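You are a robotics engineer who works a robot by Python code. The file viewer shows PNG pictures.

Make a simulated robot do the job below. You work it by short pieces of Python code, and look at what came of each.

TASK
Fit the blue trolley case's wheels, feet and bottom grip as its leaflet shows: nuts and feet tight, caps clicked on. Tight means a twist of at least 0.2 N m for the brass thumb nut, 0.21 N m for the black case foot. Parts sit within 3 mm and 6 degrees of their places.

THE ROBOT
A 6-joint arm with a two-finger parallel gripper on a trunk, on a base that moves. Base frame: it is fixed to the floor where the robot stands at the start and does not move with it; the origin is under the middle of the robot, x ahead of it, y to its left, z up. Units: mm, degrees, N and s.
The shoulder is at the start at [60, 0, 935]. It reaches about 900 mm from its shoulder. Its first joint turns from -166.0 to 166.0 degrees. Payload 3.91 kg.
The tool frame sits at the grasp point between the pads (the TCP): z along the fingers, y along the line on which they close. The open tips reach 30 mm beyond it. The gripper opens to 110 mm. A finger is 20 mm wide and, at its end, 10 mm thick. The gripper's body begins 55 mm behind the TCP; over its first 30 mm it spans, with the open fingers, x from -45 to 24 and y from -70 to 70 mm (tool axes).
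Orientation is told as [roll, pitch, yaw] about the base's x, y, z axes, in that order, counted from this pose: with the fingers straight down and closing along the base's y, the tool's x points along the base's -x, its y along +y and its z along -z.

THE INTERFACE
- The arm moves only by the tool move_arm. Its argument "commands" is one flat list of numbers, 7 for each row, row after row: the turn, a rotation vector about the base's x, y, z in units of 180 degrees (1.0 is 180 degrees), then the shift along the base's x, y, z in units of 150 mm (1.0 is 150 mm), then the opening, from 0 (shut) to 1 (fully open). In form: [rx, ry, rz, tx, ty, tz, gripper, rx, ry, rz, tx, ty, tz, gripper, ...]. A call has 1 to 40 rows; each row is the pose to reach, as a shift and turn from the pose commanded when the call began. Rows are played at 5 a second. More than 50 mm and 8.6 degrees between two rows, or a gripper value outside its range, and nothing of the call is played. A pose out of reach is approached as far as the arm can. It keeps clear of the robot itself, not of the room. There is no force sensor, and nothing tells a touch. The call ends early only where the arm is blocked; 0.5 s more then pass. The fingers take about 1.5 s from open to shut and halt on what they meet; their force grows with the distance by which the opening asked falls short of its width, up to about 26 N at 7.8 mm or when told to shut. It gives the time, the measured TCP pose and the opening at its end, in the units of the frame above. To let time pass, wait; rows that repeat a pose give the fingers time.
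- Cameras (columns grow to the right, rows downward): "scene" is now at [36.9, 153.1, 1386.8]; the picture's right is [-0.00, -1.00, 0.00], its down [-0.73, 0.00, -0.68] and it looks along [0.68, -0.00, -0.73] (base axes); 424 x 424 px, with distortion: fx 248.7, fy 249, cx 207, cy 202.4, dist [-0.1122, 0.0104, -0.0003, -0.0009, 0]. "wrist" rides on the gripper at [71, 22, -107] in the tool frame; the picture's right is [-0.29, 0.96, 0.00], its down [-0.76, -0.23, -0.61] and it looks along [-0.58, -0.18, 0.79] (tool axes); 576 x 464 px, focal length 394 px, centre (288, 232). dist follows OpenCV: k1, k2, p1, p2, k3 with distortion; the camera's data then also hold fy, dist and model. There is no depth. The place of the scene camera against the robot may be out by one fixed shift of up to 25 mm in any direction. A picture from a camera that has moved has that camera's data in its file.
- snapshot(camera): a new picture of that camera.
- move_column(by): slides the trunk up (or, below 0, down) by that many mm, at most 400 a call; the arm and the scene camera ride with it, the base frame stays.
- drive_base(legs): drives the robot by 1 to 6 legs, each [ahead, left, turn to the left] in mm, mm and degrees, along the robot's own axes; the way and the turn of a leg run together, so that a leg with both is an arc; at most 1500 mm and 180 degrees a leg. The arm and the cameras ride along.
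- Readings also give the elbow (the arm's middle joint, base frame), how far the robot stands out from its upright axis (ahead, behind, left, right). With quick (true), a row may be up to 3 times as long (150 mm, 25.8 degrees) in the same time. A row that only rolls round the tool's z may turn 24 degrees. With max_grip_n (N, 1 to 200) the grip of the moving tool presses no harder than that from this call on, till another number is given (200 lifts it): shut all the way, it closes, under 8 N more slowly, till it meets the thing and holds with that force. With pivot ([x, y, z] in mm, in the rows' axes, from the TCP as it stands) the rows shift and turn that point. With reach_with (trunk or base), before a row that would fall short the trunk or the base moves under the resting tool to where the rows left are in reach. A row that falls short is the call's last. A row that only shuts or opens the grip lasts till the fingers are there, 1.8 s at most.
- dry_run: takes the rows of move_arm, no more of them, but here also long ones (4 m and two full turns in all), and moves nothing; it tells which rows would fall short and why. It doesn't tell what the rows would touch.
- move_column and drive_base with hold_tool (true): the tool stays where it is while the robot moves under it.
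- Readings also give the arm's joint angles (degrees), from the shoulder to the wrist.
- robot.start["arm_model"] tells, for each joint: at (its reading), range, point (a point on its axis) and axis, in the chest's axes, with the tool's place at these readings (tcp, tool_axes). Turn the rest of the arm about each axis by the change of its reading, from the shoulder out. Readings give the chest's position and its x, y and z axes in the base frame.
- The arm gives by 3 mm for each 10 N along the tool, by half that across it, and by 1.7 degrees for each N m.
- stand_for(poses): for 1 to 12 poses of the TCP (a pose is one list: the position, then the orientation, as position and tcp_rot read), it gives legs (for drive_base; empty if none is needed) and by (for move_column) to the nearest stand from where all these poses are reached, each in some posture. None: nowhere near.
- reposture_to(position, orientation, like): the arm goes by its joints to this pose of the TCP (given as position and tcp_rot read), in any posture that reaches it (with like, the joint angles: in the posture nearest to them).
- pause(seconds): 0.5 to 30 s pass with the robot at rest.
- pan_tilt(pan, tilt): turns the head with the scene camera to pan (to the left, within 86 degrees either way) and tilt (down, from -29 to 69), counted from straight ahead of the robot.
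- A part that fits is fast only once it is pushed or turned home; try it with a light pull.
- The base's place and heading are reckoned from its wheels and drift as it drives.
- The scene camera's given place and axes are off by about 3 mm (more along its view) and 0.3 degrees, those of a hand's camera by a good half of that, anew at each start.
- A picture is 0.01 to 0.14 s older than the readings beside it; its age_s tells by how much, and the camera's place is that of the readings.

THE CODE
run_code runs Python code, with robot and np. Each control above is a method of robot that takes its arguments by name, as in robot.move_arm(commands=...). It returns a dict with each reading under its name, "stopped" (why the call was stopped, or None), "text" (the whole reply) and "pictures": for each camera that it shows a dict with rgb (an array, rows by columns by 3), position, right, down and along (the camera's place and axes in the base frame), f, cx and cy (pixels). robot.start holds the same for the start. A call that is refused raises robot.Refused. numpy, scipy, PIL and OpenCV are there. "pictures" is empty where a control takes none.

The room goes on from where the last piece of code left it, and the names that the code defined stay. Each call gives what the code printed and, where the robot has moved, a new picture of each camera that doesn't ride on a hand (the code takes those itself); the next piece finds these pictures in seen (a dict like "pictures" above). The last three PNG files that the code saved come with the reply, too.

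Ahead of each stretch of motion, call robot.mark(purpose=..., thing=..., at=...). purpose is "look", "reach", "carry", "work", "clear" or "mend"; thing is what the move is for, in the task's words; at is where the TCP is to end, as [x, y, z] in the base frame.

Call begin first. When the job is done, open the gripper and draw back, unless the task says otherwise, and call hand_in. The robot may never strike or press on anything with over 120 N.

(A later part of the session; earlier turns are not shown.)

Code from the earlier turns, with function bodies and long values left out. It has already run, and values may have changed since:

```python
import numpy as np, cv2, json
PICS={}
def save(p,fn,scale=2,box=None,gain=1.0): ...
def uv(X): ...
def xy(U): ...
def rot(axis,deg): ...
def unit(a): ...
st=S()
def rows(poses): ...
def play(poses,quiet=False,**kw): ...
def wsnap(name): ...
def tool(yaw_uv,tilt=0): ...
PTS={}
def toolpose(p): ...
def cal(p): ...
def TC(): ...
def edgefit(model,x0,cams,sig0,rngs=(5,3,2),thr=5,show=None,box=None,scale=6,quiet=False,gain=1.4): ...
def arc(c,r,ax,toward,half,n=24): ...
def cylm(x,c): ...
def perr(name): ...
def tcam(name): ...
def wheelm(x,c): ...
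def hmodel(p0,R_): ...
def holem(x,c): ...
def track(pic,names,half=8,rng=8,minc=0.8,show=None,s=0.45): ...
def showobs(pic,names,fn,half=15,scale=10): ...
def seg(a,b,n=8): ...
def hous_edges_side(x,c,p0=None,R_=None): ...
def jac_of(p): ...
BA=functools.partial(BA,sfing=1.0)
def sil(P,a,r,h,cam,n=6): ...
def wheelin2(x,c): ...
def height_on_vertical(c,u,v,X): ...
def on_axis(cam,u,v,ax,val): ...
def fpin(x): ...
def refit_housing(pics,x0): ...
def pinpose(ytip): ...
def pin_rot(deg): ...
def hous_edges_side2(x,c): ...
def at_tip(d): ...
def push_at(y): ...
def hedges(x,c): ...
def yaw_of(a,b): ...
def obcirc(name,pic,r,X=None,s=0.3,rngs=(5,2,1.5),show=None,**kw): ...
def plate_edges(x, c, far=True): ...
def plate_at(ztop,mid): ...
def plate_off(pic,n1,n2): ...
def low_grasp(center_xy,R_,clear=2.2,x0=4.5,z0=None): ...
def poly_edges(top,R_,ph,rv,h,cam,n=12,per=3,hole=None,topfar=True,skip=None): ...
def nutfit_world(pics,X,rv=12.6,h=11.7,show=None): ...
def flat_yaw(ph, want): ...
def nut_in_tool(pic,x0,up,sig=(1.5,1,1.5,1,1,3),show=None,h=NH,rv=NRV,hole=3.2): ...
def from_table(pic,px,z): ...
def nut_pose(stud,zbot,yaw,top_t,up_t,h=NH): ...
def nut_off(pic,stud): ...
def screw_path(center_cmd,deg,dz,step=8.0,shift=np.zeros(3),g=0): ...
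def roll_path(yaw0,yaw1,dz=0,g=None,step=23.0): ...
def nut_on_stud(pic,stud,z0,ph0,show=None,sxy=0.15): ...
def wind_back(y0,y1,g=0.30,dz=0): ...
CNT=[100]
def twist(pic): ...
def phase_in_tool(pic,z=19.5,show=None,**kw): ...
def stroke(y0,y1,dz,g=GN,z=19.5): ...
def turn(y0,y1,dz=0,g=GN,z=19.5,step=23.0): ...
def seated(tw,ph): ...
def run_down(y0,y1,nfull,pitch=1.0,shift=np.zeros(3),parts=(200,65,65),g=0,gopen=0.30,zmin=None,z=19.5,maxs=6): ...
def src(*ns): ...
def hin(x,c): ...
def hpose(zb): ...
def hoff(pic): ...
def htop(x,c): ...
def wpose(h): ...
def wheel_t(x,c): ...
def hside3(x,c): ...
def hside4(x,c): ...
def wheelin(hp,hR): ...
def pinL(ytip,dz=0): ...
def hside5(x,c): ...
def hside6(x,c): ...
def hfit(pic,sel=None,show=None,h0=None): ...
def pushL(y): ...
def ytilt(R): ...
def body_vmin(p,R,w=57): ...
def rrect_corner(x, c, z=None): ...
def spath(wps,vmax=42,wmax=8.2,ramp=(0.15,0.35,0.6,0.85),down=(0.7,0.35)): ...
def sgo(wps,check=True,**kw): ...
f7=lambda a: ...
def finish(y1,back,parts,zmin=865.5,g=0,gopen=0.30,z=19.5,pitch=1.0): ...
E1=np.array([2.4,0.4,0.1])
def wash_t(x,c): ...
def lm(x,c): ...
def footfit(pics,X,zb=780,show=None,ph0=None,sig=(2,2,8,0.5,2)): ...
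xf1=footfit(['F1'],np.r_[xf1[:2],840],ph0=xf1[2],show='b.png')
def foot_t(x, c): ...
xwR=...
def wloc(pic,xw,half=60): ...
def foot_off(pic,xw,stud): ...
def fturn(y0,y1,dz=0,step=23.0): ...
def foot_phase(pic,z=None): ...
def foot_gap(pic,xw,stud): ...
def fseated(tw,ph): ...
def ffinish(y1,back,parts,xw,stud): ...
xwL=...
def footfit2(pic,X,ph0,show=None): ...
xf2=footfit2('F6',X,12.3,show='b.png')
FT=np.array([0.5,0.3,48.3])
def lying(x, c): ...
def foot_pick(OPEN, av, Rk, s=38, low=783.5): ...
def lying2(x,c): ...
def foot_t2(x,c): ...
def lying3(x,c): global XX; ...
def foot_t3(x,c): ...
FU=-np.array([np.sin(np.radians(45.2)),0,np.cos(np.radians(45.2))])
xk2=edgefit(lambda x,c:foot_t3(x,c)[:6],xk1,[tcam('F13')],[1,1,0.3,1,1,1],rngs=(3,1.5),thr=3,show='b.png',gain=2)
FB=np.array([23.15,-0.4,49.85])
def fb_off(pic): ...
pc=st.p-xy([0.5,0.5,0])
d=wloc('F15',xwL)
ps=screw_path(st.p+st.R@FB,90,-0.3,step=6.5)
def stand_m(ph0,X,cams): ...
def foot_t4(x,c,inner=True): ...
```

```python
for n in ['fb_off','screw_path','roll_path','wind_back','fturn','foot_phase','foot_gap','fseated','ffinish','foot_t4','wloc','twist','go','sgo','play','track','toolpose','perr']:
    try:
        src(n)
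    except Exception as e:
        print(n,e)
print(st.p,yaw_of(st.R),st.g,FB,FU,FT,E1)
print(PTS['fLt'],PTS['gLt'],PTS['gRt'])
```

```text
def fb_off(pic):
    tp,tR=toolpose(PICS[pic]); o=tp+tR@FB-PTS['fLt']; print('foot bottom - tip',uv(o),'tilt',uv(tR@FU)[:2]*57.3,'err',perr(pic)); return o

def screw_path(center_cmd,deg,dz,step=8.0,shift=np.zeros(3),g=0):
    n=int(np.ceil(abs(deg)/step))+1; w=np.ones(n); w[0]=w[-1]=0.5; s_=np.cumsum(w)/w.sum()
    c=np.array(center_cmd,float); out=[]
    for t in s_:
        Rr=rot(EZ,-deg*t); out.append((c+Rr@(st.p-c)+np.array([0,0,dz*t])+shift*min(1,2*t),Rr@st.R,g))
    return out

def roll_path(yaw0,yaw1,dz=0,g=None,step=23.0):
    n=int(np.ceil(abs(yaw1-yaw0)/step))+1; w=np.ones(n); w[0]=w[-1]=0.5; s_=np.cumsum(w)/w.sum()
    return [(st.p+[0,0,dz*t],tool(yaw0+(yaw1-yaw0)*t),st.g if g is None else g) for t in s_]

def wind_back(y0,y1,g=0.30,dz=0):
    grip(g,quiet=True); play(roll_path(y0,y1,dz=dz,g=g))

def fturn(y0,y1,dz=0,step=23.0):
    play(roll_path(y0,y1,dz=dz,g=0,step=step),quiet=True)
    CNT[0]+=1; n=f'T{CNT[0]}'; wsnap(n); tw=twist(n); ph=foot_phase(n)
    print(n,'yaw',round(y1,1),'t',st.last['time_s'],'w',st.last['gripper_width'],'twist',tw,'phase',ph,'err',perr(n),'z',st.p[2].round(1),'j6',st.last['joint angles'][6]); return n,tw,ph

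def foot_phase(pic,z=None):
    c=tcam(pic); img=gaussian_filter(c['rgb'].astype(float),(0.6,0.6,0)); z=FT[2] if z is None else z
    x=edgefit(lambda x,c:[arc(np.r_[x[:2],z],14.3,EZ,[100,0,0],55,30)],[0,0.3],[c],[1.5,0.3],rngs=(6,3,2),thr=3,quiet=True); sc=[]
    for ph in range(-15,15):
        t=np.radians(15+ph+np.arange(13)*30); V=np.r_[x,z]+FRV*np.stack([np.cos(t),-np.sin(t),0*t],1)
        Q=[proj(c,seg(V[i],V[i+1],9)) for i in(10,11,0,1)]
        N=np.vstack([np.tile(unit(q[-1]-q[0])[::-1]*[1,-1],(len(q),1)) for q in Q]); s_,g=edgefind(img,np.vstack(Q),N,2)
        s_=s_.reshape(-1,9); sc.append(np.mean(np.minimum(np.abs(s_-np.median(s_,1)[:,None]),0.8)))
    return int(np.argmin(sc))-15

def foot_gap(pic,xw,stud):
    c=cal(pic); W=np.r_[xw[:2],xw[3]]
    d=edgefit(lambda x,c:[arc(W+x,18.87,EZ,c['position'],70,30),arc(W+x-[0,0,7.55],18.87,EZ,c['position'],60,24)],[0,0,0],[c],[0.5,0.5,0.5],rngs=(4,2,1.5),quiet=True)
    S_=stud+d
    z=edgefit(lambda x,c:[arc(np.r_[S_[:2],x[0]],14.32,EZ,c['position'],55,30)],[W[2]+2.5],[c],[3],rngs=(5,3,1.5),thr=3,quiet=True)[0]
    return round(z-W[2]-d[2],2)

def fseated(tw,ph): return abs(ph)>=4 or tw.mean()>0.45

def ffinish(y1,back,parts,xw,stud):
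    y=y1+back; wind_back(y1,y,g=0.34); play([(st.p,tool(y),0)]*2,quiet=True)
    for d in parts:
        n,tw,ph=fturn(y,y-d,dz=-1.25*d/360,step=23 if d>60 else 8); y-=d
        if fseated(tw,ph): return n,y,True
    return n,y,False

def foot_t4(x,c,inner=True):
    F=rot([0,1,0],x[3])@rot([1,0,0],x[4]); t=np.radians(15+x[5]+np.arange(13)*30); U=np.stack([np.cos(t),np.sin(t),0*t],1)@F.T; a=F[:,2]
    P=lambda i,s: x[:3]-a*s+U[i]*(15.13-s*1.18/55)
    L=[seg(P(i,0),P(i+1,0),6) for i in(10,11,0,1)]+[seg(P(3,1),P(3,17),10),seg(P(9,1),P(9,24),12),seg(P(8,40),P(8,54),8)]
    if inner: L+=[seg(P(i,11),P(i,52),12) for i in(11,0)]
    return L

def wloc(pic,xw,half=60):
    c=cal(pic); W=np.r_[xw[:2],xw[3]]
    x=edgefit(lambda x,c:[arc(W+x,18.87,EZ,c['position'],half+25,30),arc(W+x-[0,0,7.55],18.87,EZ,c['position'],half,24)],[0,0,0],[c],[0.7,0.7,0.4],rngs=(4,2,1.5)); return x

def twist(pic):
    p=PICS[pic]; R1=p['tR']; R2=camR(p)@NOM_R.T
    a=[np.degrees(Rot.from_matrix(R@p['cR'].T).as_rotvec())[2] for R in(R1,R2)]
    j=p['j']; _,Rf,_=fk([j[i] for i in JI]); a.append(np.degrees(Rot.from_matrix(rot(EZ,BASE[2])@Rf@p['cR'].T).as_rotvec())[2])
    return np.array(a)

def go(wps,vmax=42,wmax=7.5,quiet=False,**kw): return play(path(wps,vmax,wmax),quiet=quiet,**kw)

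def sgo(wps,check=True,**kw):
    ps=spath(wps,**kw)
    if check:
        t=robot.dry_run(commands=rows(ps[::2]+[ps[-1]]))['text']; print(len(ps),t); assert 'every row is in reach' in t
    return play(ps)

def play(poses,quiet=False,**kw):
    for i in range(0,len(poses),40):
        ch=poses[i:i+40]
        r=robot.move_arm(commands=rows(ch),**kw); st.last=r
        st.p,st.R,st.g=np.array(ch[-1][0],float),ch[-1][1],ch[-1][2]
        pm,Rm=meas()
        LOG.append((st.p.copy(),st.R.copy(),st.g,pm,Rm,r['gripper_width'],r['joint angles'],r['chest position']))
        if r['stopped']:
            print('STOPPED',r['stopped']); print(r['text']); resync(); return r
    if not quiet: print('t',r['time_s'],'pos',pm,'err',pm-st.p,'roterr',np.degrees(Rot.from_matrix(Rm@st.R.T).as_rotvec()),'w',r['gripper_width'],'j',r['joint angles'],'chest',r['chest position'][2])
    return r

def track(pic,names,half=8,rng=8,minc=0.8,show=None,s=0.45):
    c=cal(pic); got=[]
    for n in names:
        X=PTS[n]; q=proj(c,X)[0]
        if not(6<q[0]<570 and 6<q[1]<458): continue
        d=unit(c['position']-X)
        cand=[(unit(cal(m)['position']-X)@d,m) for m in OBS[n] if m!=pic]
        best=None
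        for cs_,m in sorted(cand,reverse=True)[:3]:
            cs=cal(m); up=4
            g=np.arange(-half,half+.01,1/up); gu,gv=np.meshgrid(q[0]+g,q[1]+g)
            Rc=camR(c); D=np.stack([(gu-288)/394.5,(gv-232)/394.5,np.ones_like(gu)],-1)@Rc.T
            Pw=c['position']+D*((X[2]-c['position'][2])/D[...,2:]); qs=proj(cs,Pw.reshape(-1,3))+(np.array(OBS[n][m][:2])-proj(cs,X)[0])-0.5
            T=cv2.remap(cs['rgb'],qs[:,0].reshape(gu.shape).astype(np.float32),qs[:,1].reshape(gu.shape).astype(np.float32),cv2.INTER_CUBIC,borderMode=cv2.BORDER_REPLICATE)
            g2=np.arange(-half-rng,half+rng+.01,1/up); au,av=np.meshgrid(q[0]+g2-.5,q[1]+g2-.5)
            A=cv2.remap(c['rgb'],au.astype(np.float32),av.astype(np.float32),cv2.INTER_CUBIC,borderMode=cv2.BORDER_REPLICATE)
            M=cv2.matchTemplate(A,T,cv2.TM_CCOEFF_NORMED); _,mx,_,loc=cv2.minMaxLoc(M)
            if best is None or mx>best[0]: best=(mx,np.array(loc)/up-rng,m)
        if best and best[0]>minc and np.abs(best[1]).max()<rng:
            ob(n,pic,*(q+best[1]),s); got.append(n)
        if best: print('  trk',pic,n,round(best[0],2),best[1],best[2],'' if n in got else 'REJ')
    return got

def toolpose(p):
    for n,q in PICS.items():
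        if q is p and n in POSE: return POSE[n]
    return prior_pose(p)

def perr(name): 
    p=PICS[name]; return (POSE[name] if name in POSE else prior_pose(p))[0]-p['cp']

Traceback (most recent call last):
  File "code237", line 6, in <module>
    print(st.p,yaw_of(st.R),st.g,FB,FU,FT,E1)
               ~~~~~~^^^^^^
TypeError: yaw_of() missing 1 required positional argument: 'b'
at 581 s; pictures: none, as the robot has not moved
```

```python
print(st.p,st.g,FB,FU,FT,E1)
print(PTS['fLt'],PTS['gLt'],PTS['gRt'],xwL)
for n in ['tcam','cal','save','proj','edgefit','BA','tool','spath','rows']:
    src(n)
save(PICS['F16'],'a.png',2)
save(PICS['F15'],'b.png',2)
```

```text
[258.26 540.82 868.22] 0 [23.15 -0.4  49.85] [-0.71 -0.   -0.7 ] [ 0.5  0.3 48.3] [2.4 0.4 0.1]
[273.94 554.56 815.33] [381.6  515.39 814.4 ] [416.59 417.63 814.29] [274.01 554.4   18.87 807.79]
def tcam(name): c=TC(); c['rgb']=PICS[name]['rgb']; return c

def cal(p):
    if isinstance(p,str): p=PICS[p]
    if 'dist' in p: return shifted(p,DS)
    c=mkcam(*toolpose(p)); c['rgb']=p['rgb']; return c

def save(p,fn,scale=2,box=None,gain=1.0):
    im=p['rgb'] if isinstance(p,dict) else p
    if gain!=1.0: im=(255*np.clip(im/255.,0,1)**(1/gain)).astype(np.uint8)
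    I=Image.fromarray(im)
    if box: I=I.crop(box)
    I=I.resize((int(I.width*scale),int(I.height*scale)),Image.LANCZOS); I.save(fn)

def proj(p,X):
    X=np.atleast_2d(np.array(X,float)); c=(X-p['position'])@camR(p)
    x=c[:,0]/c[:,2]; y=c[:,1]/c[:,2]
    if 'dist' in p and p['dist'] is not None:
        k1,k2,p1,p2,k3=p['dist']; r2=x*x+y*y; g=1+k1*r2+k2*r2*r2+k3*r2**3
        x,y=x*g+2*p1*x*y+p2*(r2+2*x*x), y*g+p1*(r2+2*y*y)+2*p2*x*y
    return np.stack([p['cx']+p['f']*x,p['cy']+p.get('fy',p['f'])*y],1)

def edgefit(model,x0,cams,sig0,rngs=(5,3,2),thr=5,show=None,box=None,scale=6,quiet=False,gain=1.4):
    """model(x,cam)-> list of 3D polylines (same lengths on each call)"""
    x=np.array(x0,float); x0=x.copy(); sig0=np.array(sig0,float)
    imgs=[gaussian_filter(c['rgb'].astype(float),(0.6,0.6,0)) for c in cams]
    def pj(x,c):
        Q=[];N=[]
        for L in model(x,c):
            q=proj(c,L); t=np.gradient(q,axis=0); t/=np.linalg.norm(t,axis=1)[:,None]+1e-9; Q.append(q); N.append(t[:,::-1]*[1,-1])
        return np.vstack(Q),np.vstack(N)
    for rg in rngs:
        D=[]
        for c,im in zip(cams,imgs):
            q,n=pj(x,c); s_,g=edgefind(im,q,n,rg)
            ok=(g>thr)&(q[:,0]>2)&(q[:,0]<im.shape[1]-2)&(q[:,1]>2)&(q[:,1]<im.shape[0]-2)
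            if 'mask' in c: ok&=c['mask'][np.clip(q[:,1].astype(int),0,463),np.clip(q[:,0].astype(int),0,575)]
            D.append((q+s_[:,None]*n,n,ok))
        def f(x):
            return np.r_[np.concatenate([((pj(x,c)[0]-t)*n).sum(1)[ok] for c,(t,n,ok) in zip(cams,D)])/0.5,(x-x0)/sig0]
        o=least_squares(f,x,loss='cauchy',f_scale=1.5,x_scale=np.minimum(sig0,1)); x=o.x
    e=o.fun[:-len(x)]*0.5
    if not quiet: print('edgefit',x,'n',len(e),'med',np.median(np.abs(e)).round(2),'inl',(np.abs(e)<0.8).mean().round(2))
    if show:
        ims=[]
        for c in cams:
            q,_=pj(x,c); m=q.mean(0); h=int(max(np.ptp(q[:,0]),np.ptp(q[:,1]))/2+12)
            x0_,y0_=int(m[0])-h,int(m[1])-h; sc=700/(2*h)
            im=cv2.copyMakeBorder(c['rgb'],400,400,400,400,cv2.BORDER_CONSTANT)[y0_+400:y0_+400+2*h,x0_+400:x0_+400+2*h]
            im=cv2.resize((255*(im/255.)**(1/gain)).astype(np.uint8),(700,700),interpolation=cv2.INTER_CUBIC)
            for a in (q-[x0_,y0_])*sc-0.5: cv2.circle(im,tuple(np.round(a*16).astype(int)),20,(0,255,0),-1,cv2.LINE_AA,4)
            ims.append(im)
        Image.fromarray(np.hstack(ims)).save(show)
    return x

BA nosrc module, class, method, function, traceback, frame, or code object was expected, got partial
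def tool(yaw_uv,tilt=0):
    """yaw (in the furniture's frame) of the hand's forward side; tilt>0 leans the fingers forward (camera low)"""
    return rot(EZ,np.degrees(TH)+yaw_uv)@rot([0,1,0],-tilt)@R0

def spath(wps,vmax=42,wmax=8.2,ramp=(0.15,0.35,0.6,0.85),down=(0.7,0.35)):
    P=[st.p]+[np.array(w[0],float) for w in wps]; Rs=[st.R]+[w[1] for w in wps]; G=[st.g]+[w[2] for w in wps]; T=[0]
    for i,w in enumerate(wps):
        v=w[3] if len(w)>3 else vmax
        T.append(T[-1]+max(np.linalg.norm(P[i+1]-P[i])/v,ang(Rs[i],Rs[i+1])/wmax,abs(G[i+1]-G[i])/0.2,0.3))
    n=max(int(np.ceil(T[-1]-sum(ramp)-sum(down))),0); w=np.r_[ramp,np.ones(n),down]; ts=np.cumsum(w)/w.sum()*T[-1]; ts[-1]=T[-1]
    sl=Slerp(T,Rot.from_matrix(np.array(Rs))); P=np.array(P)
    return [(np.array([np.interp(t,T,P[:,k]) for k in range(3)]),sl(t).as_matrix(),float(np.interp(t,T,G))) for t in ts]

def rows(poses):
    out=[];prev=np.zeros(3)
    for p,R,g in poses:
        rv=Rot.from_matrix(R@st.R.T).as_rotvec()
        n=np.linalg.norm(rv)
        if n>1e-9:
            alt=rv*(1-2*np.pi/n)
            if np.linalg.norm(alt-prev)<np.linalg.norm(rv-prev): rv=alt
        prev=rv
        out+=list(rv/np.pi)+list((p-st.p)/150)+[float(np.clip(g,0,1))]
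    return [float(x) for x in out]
at 581 s; pictures: a.png, b.png
```

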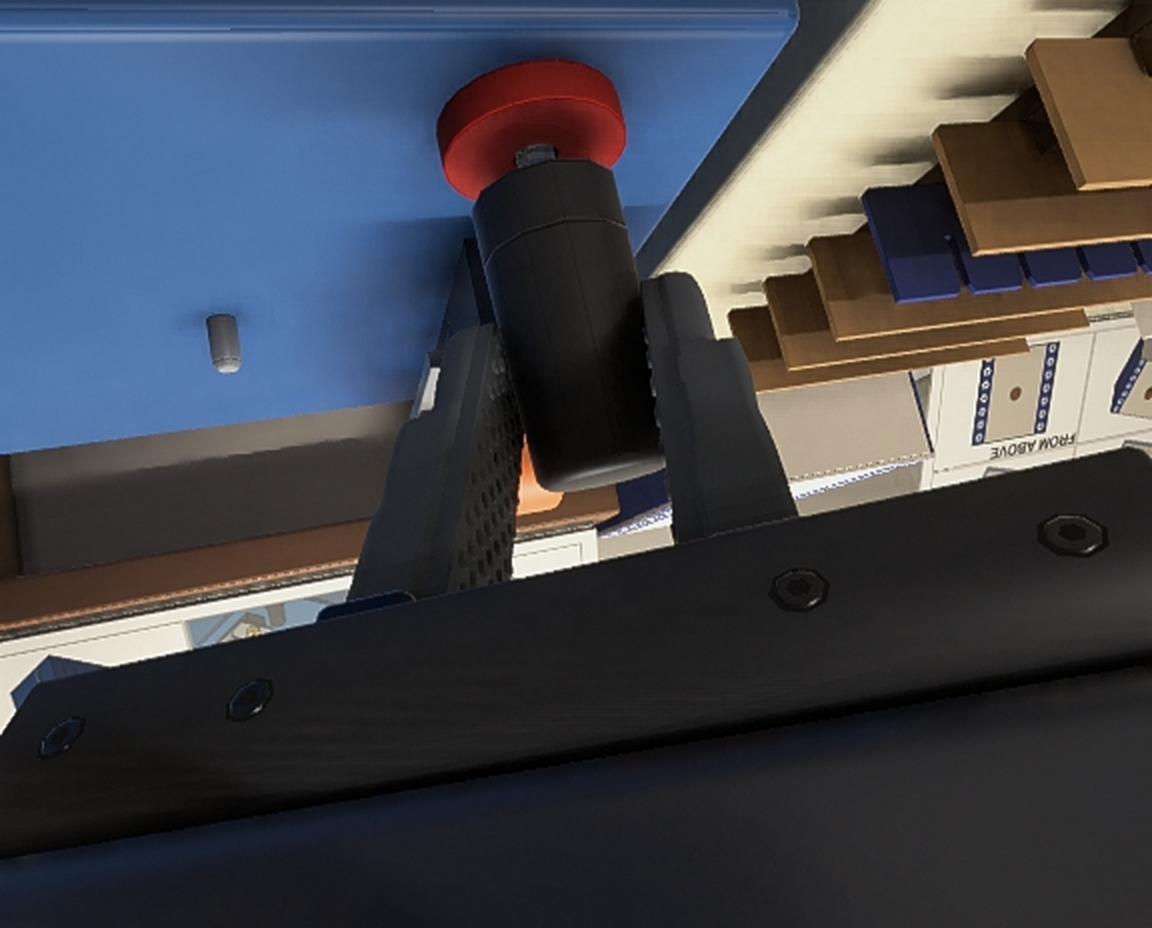

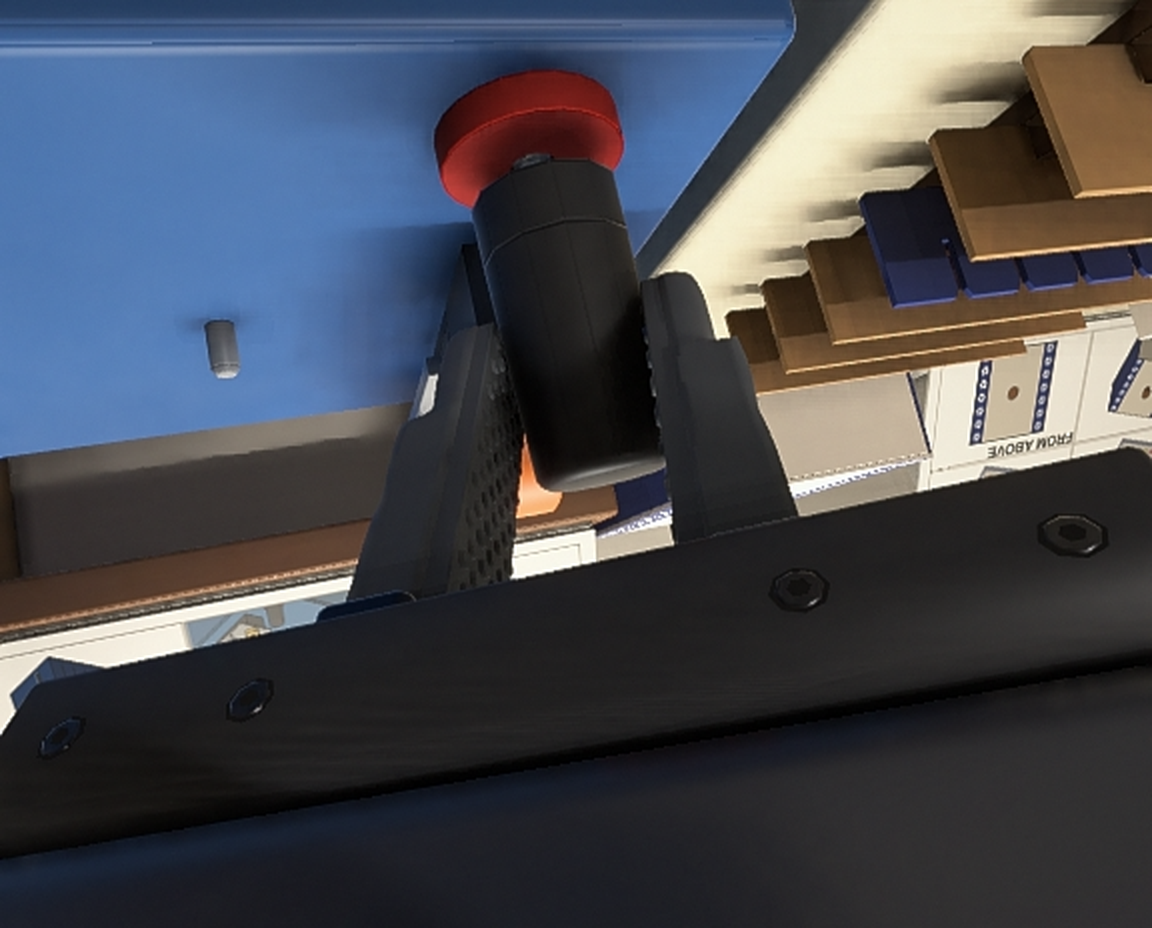

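```python
FB=np.array([23.27,-0.07,48.7])
o=fb_off('F16')
tgt=st.p-np.r_[o[:2],1.2]
robot.mark(purpose='mend',thing='black case foot',at=[float(v) for v in tgt])
play([((st.p+tgt)/2,st.R,0),(tgt,st.R,0)])
wsnap('F17'); track('F17',['gLt']); BA(only=['gL']); o=fb_off('F17'); print(wloc('F17',xwL))
save(PICS['F17'],'a.png',5,box=(200,15,340,135),gain=1.6)
```

```text
foot bottom - tip [-1.84  0.04  2.84] tilt [0.26 0.09] err [1.6  0.19 0.87]
t 581.4 pos [263.6 541.8 868.5] err [3.59 0.42 1.48] roterr [-0.19  0.09 -0.37] w 27.3 j [-72.1, 43.1, 0.0, 97.0, -82.5, 29.8, 115.9] chest 1004.9
  trk F17 gLt 0.98 [0.5  0.75] F15 
HE [ 2.28 -0.28 -2.05  0.06  0.01  0.02] f -0.0 dq [ 0. -0.  0.  0. -0.  0.] fing [-0.22  0.73 -0.69] chi2 283.5 px 0.17 tool px 0.88 pose rms [0.41 0.39 0.34 0.01 0.02 0.01]
  gLt [528.61 363.08 814.42] [0.11 0.12 0.17]
foot bottom - tip [ 0.66 -0.05  1.4 ] tilt [0.13 0.12] err [2.15 0.32 0.61]
edgefit [-0.36 -0.03 -0.14] n 54 med 0.24 inl 0.8
[-0.36 -0.03 -0.14]
at 581 s; pictures: scene, a.png
```

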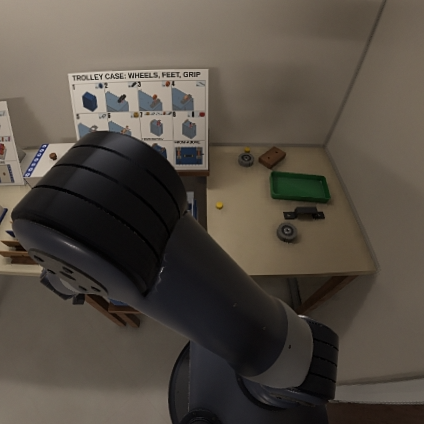

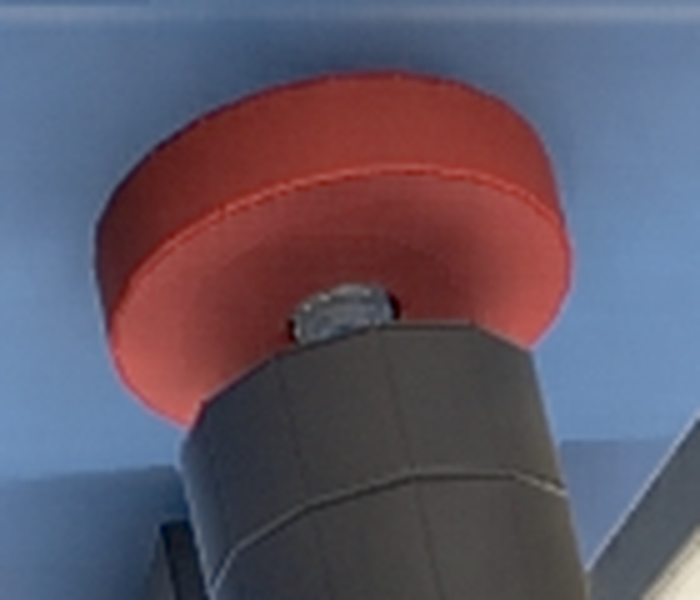

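```python
print(wloc('F16',xwL),wloc('F15',xwL))
tgt=st.p+np.r_[-o[0]-0.1,-o[1],-4.4]
robot.mark(purpose='carry',thing='black case foot',at=[float(v) for v in tgt])
p0=st.p.copy()
play([(np.r_[tgt[:2],p0[2]-1.0],st.R,0),(np.r_[tgt[:2],p0[2]-2.7],st.R,0),(tgt,st.R,0)])
wsnap('F18'); track('F18',['gLt']); BA(only=['gL']); o=fb_off('F18'); print(wloc('F18',xwL))
save(PICS['F18'],'a.png',5,box=(200,15,340,135),gain=1.6)
```

```text
edgefit [-1.3   0.03  0.06] n 54 med 0.28 inl 0.85
edgefit [-0.32 -0.16  0.05] n 54 med 0.28 inl 0.83
[-1.3   0.03  0.06] [-0.32 -0.16  0.05]
t 582.3 pos [261.9 540.5 864.4] err [ 2.63 -0.71  1.78] roterr [-0.19  0.09 -0.37] w 27.4 j [-72.2, 43.7, 0.0, 97.0, -83.5, 29.9, 117.2] chest 1005.0
  trk F18 gLt 0.98 [-0.75  0.  ] F15 
HE [ 2.28 -0.28 -2.04  0.05  0.01  0.02] f -0.0 dq [-0. -0.  0.  0. -0.  0.] fing [-0.22  0.73 -0.69] chi2 283.9 px 0.17 tool px 0.88 pose rms [0.41 0.39 0.34 0.01 0.02 0.01]
  gLt [528.61 363.07 814.42] [0.11 0.12 0.16]
foot bottom - tip [-0.95 -0.66 -2.35] tilt [0.1  0.12] err [ 1.52 -0.6   1.25]
edgefit [-1.09 -0.5   0.13] n 54 med 0.35 inl 0.81
[-1.09 -0.5   0.13]
at 582 s; pictures: scene, a.png
```

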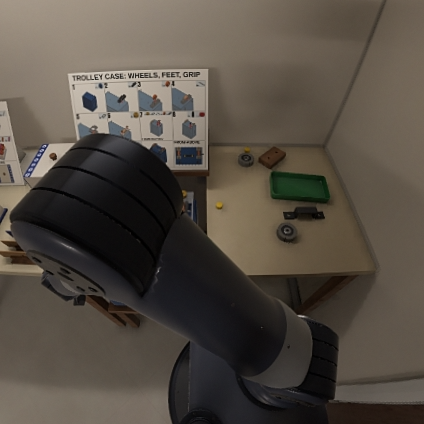

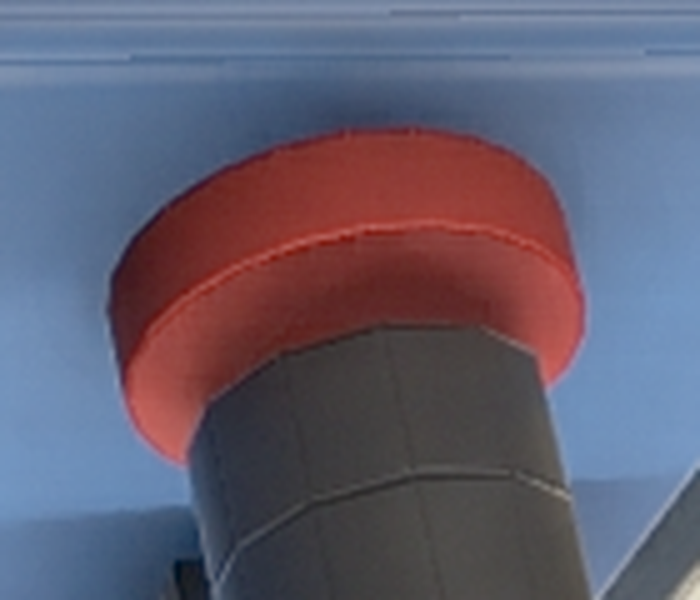

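```python
ps=screw_path(st.p+st.R@FB,90,-0.7,step=6.5)
t=robot.dry_run(commands=rows(ps))['text']; print(t); assert 'every row is in reach' in t
robot.mark(purpose='work',thing='black case foot',at=[float(v) for v in ps[-1][0]])
play(ps)
wsnap('F19'); o=fb_off('F19'); print(wloc('F19',xwL)); print(twist('F19'))
save(PICS['F19'],'a.png',2)
```

```text
every row is in reach
t 585.6 pos [259.7 568.  863.8] err [1.23 1.12 1.88] roterr [-0.21  0.19  0.02] w 27.3 j [-72.5, 72.9, 0.0, 34.9, -31.5, 105.0, 135.0] chest 1004.9
foot bottom - tip [-1.46  1.1  -3.46] tilt [0.24 0.14] err [0.68 0.87 0.79]
edgefit [-0.67  0.51 -1.52] n 54 med 0.24 inl 0.81
[-0.67  0.51 -1.52]
[ 0.02 -0.05  0.09]
at 586 s; pictures: scene, a.png
```

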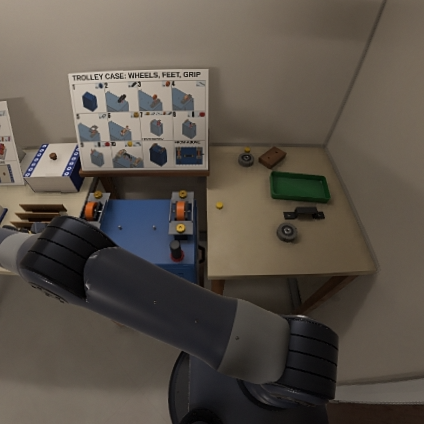

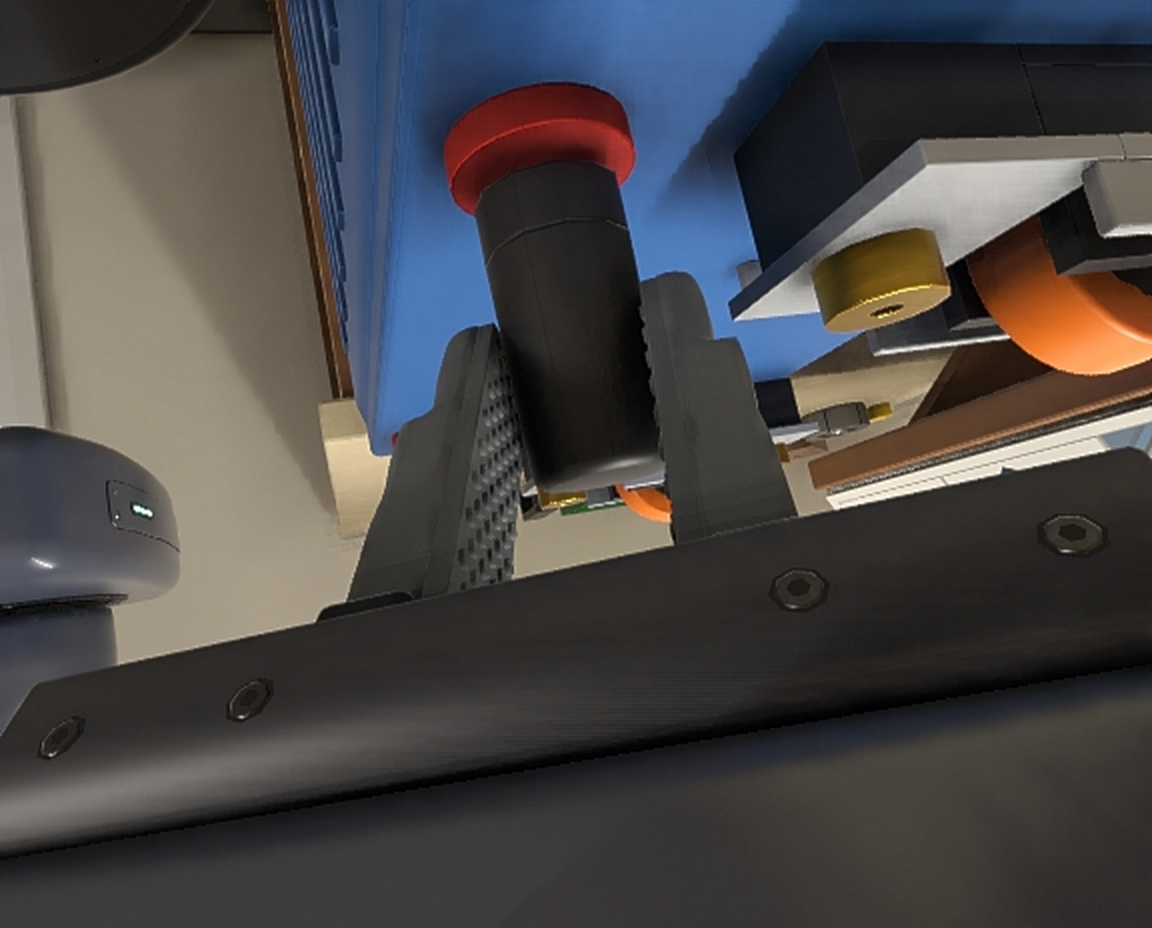

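```python
robot.mark(purpose='work',thing='black case foot',at=[float(v) for v in st.p+[0,0,3]])
p0=st.p.copy()
play([(p0+[0,0,1.5],st.R,0),(p0+[0,0,3],st.R,0)])
wsnap('F20'); o=fb_off('F20'); print(wloc('F20',xwL))
a=[PICS[n]['rgb'][25:125,210:330] for n in('F18','F19','F20')]
save(np.hstack(a),'a.png',4,gain=1.6)
```

```text
t 586.1 pos [259.7 567.9 863.8] err [ 1.23  1.02 -1.12] roterr [-0.26  0.24 -0.05] w 27.4 j [-72.4, 72.8, 0.0, 35.0, -31.5, 104.9, 135.0] chest 1004.3
foot bottom - tip [-1.59  1.01 -3.43] tilt [0.29 0.14] err [ 0.62  0.76 -2.17]
edgefit [-0.61  0.27 -1.65] n 54 med 0.2 inl 0.8
[-0.61  0.27 -1.65]
at 586 s; pictures: scene, a.png
```

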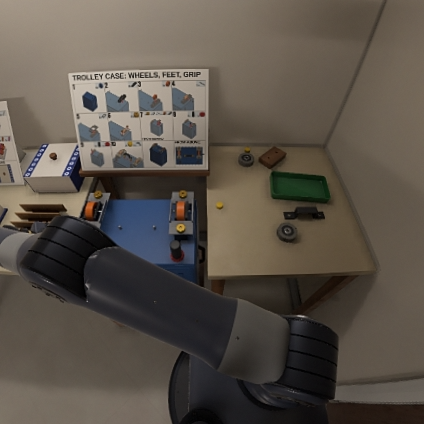

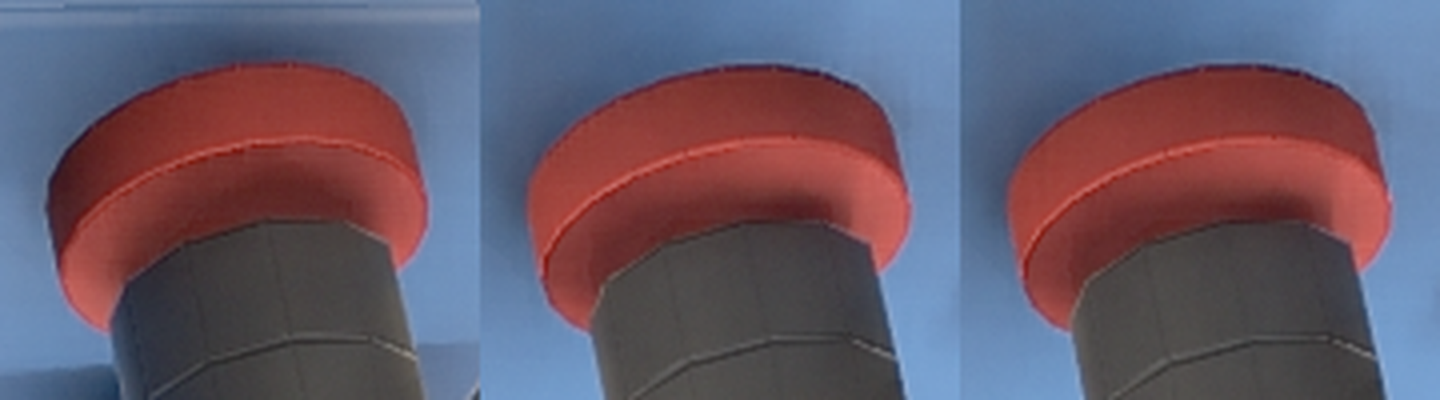

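```python
S=PTS['fLt']
c0=np.r_[S[:2],860.9]-np.array([1.6,0.5,0.2])
robot.mark(purpose='reach',thing='black case foot',at=[float(v) for v in c0])
p0=st.p.copy()
play([(p0+[0,0,-2.0],st.R,0),(p0+[0,0,-2.0],st.R,0.36)],quiet=True)
print(st.last['gripper_width'])
# untilt about the pads' point on the foot's axis
a0=st.p+st.R@np.array([0,0,25.8]); a1=c0+tool(-62)@np.array([0,0,25.8])
w=np.r_[0.4,np.ones(5),0.6]; ts=np.cumsum(w)/w.sum()
ps=[(a0+(a1-a0)*t-tool(-62,45.2*(1-t))@np.array([0,0,25.8]),tool(-62,45.2*(1-t)),0.36) for t in ts]
t=robot.dry_run(commands=rows(ps))['text']; print(t,a0,a1); assert 'every row is in reach' in t
play(ps)
wsnap('F21'); print(perr('F21'), toolpose(PICS['F21'])[0]-S, wloc('F21',xwL)); save(PICS['F21'],'a.png',2)
print(robot.dry_run(commands=rows(roll_path(-62,208,g=0.36)))['text'])
```

```text
39.4
every row is in reach [271.86 554.39 844.74] [272.35 554.06 834.9 ]
t 588.6 pos [275.7 553.3 860.6] err [ 3.35 -0.76 -0.1 ] roterr [0.06 0.36 0.  ] w 39.4 j [-59.9, 51.7, 0.0, 66.8, 0.4, 61.3, 121.5] chest 1004.4
edgefit [-0.2   0.28  0.05] n 54 med 0.21 inl 0.87
[ 2.28  0.71 -0.  ] [ 0.68  0.21 45.35] [-0.2   0.28  0.05]
every row is in reach
at 589 s; pictures: scene, a.png
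```

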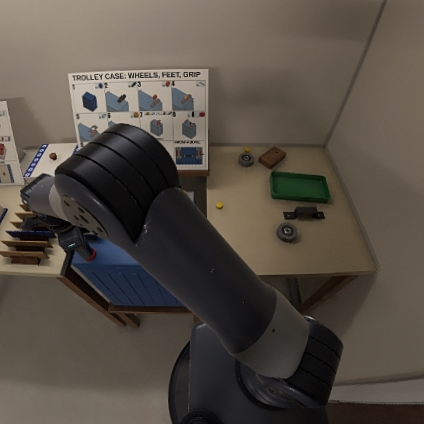

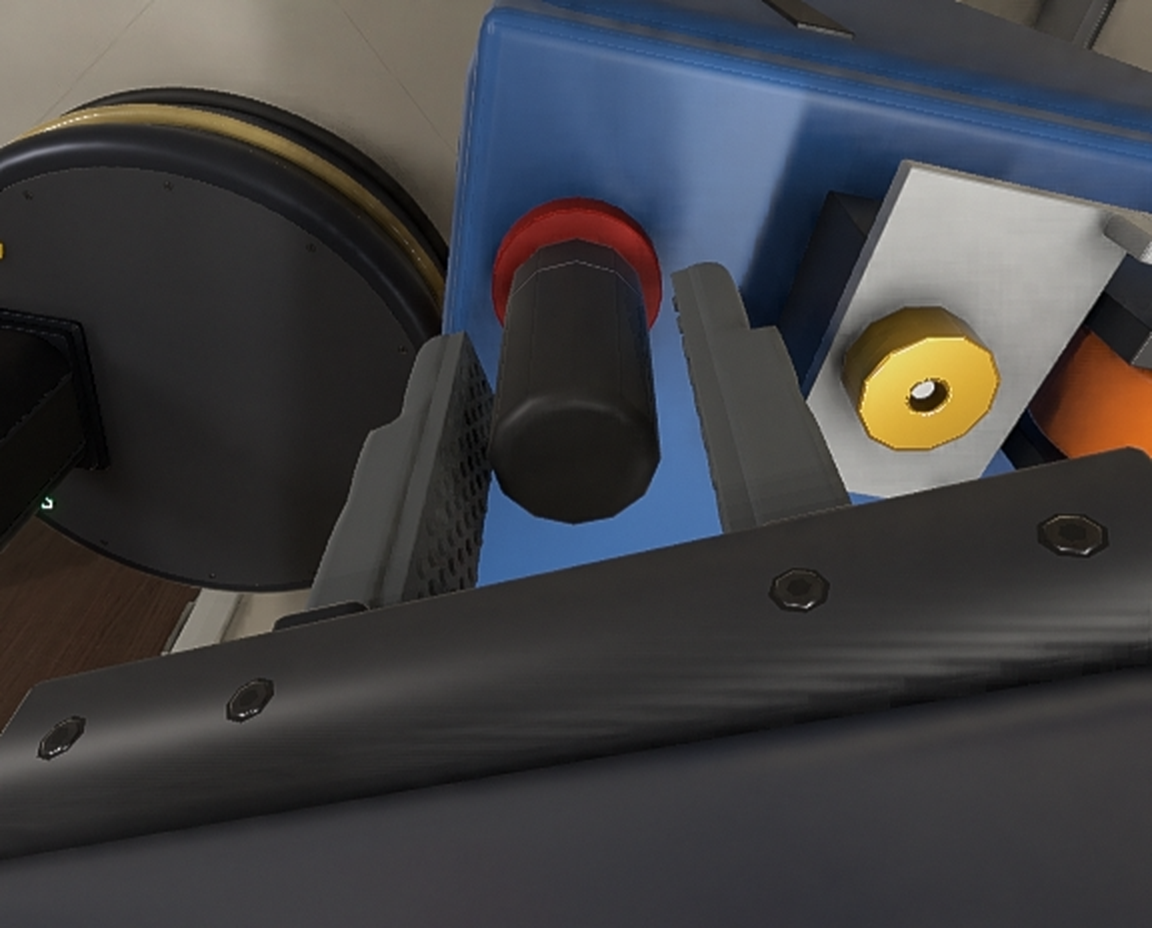

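```python
print('gap',foot_gap('F21',xwL,S),'phase',foot_phase('F21',z=48.0))
ps=roll_path(-62,208,g=0.36); n=len(ps)
ps=[(p+np.array([-0.7,0.05,0])*min(1,2*(i+1)/n),R,g) for i,(p,R,g) in enumerate(ps)]
play(ps)
wsnap('F22'); print(toolpose(PICS['F22'])[0]-S, wloc('F22',xwL),'gap',foot_gap('F22',xwL,S),'phase',foot_phase('F22',z=48.0))
robot.mark(purpose='work',thing='black case foot',at=[float(v) for v in st.p+[0,0,-1.1]])
play([(st.p,st.R,0)]*2)
n,tw,ph=fturn(208,-107,dz=-1.1); print('gap',foot_gap(n,xwL,S)); save(PICS[n],'a.png',2)
```

```text
gap 5.58 phase -3
t 591.7 pos [273.9 554.3 860.3] err [ 2.25  0.19 -0.4 ] roterr [ 0.01 -0.14  0.1 ] w 39.4 j [-60.2, 51.6, 0.0, 67.2, 0.0, 61.1, -148.1] chest 1004.4
edgefit [-0.03  0.45  0.  ] n 54 med 0.13 inl 0.98
[-0.62 -0.15 44.68] [-0.03  0.45  0.  ] gap 4.87 phase -3
t 592.4 pos [273.5 554.  860.4] err [ 1.85 -0.11 -0.3 ] roterr [-0.14 -0.15  0.1 ] w 28.0 j [-60.2, 51.5, 0.0, 67.2, -0.1, 61.2, -148.0] chest 1004.4
T137 yaw -107 t 595.8 w 28.0 twist [-0.1  -0.08 -0.09] phase -3 err [ 2.85  0.5  -0.4 ] z 859.6 j6 167.1
gap 4.38
at 596 s; pictures: scene, a.png
```

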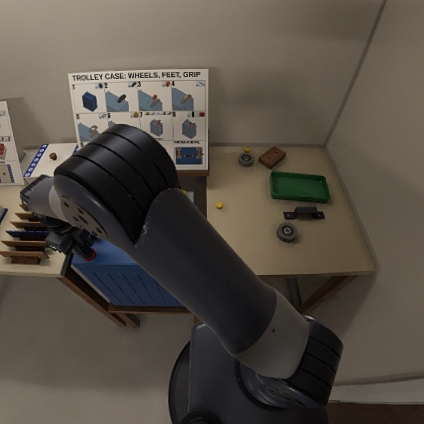

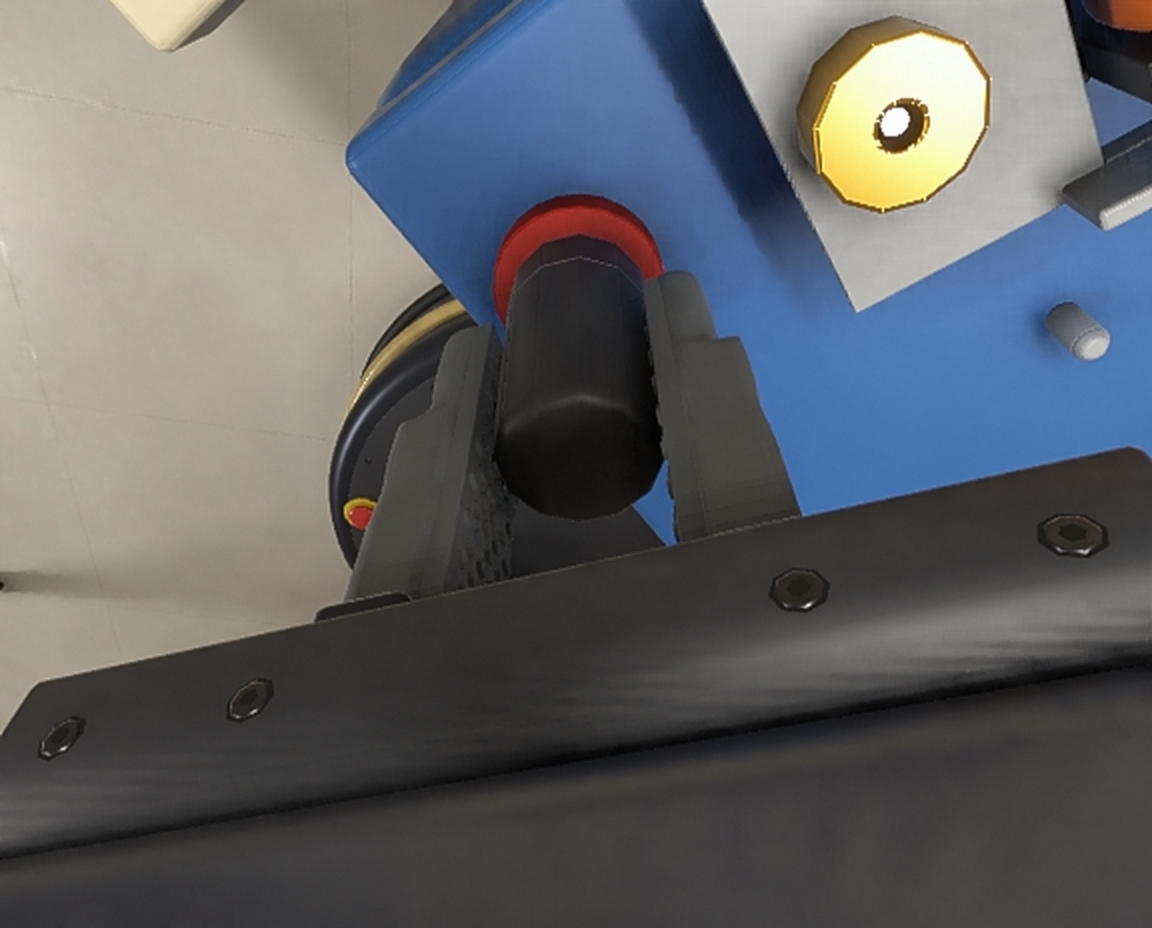

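```python
print([ (k,foot_phase(k)) for k in ['T128','T130','T132','T133'] if k in PICS])
for k in range(2):
    robot.mark(purpose='work',thing='black case foot',at=[float(v) for v in st.p+[0,0,-1.15]])
    wind_back(-107,223,g=0.34)
    CNT[0]+=1; m=f'T{CNT[0]}'; wsnap(m); print('open: gap',foot_gap(m,xwL,S),'phase',foot_phase(m))
    play([(st.p,tool(223),0)]*2,quiet=True)
    n,tw,ph=fturn(223,-107,dz=-1.15); print('gap',foot_gap(n,xwL,S))
    if tw.mean()>0.4: break
save(PICS[n],'a.png',2)
```

```text
[('T128', 0), ('T130', 0), ('T132', 0), ('T133', 0)]
t 599.9 pos [274.4 555.2 858.7] err [ 2.75  1.09 -0.9 ] roterr [0.09 0.18 0.1 ] w 37.1 j [-60.0, 51.7, 0.0, 67.1, 0.3, 61.1, -163.4] chest 1004.3
open: gap 4.01 phase -2
T139 yaw -107 t 604.3 w 28.1 twist [-0.1  -0.14 -0.04] phase -2 err [ 2.26  0.34 -0.04] z 858.4 j6 166.8
gap 3.23
t 608.6 pos [273.9 553.2 859.6] err [ 2.25 -0.91  1.15] roterr [ 0.36  0.26 -0.1 ] w 36.9 j [-60.0, 51.6, 0.0, 67.3, 0.4, 60.8, -163.4] chest 1004.3
open: gap 2.76 phase -2
T141 yaw -107 t 612.9 w 28.1 twist [-0.1  -0.23 -0.04] phase -3 err [2.24 1.14 0.87] z 857.3 j6 166.7
gap 1.93
at 613 s; pictures: scene, a.png
```

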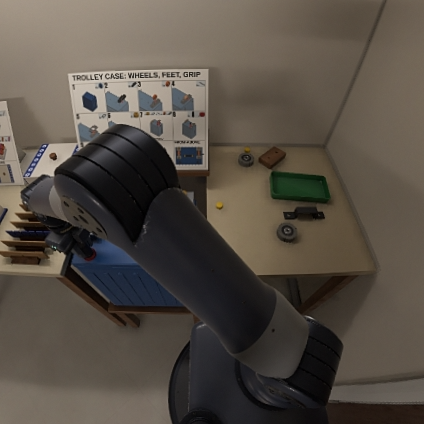

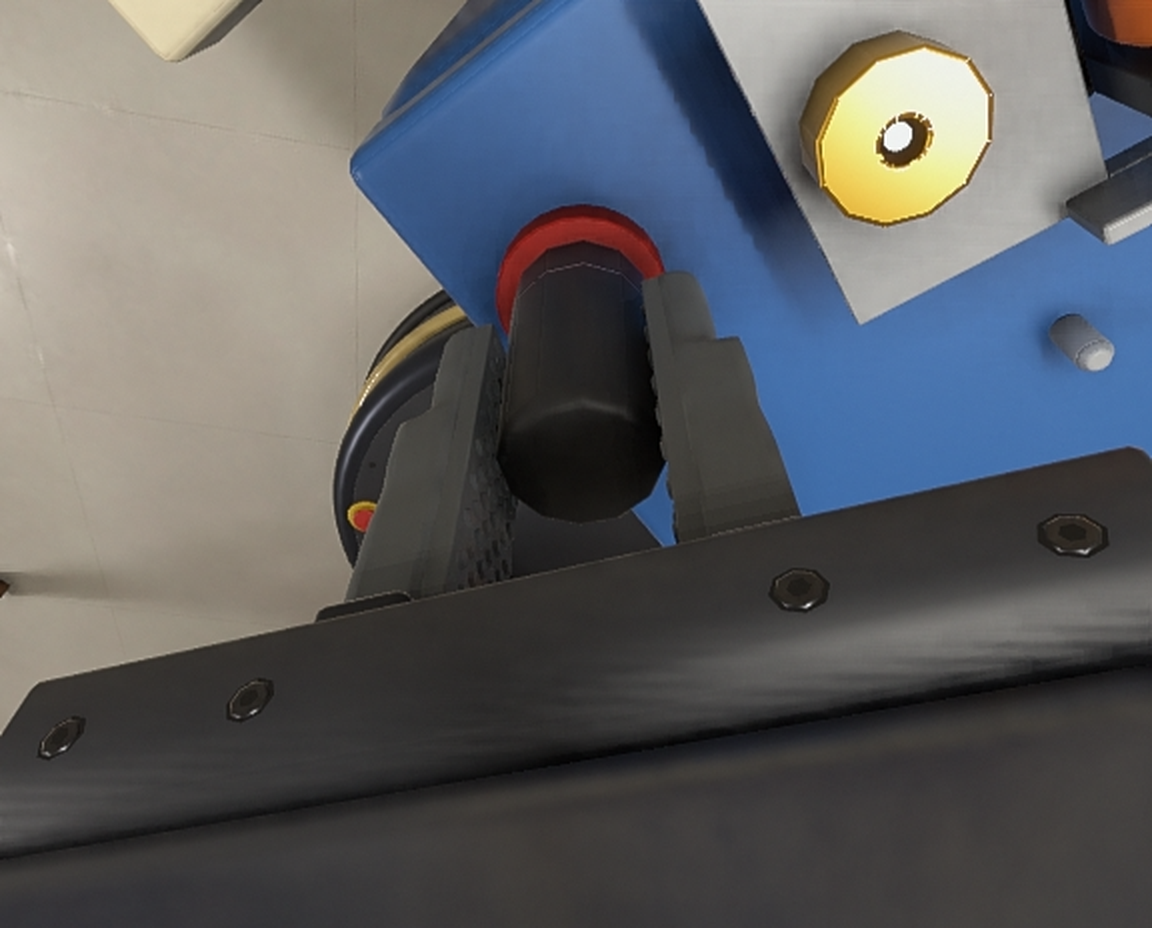

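```python
robot.mark(purpose='work',thing='black case foot',at=[float(v) for v in st.p+[0,0,-1.15]])
wind_back(-107,223,g=0.34)
CNT[0]+=1; m=f'T{CNT[0]}'; wsnap(m); print('open: gap',foot_gap(m,xwL,S),'phase',foot_phase(m))
play([(st.p,tool(223),0)]*2,quiet=True)
n,tw,ph=fturn(223,-107,dz=-1.0); print('gap',foot_gap(n,xwL,S))
save(PICS[n],'a.png',5,box=(225,85,360,200),gain=1.7)
for k in ['T128','T130','T131','T132','T133','T134','T135','T136']:
    if k in PICS:
        try: print(k,foot_gap(k,xwR,PTS['fRt']),twist(k),foot_phase(k),PICS[k]['cp'])
        except Exception as e: print(k,e)
```

```text
t 617.1 pos [273.2 555.6 856.9] err [ 1.55  1.49 -0.4 ] roterr [-0.08  0.27 -0.1 ] w 36.9 j [-60.0, 52.1, 0.0, 66.8, 0.3, 61.1, -163.2] chest 1004.3
open: gap 1.57 phase -3
T143 yaw -107 t 621.4 w 27.9 twist [-0.2  -0.27 -0.09] phase -4 err [2.06 0.99 0.05] z 856.3 j6 167.0
gap 0.77
T128 3.48 [-0.1  -0.13 -0.04] 0 [356.01 318.07 858.56]
T130 1.21 [0.1  0.1  0.26] 0 [356.01 318.07 856.26]
T131 1.04 [-0.3  -0.43 -0.24] -2 [356.01 318.07 855.43]
T132 0.35 [-0.3  -0.51 -0.34] 0 [356.01 318.07 855.27]
T133 -0.02 [-0.3  -0.46 -0.37] 0 [356.01 318.07 855.12]
T134 0.03 [-0.1  -0.18  0.03] 0 [356.01 318.07 854.77]
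T135 0.0 [0.3  0.23 0.35] -2 [356.01 318.07 854.7 ]
T136 0.62 [0.7  0.64 0.73] 6 [356.01 318.07 854.63]
at 621 s; pictures: scene, a.png
```

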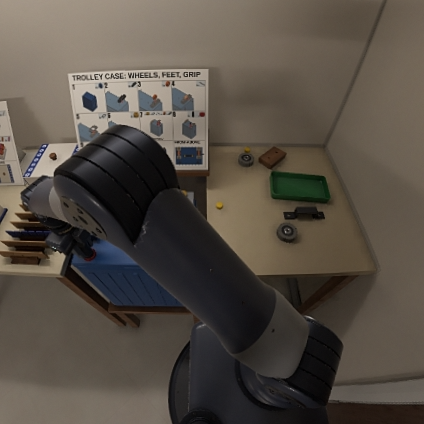

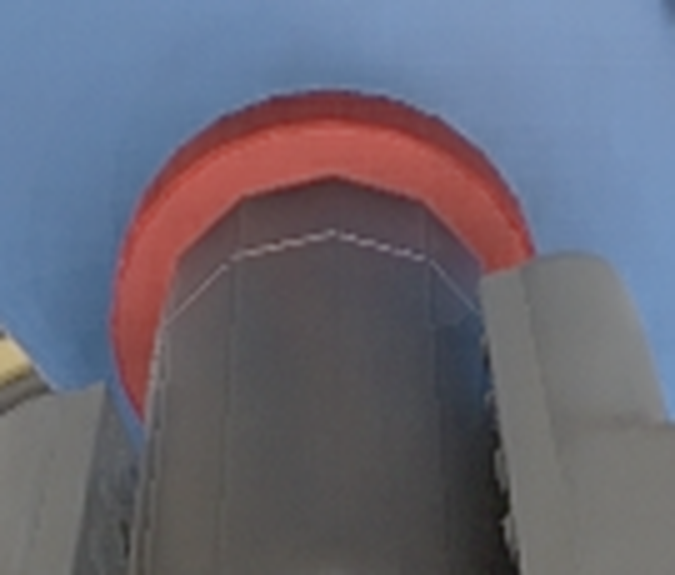

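```python
def fseated(tw,ph): return ph>=1 or ph<=-8 or tw.mean()>0.45
robot.mark(purpose='work',thing='black case foot',at=[float(v) for v in st.p+[0,0,-0.5]])
n,y,ok=ffinish(-107,240,[45,24,24,24,24,24,24,24,24],xwL,S)
print(n,y,ok,foot_gap(n,xwL,S))
save(PICS[n],'a.png',5,box=(225,85,360,200),gain=1.7)
```

```text
t 624.7 pos [274.6 554.9 857. ] err [2.95 0.79 0.7 ] roterr [ 0.04 -0.36  0.  ] w 37.0 j [-60.2, 52.0, 0.0, 67.0, -0.3, 60.8, -72.8] chest 1004.3
T144 yaw 88 t 627.2 w 28.0 twist [0.3 0.2 0.3] phase -4 err [2.05 0.68 0.33] z 856.1 j6 -28.1
T145 yaw 64 t 628.2 w 28.2 twist [1.   0.85 1.05] phase 5 err [ 2.5  -0.01 -0.17] z 856.1 j6 -4.9
T145 64 True -1.07
at 628 s; pictures: scene, a.png
```

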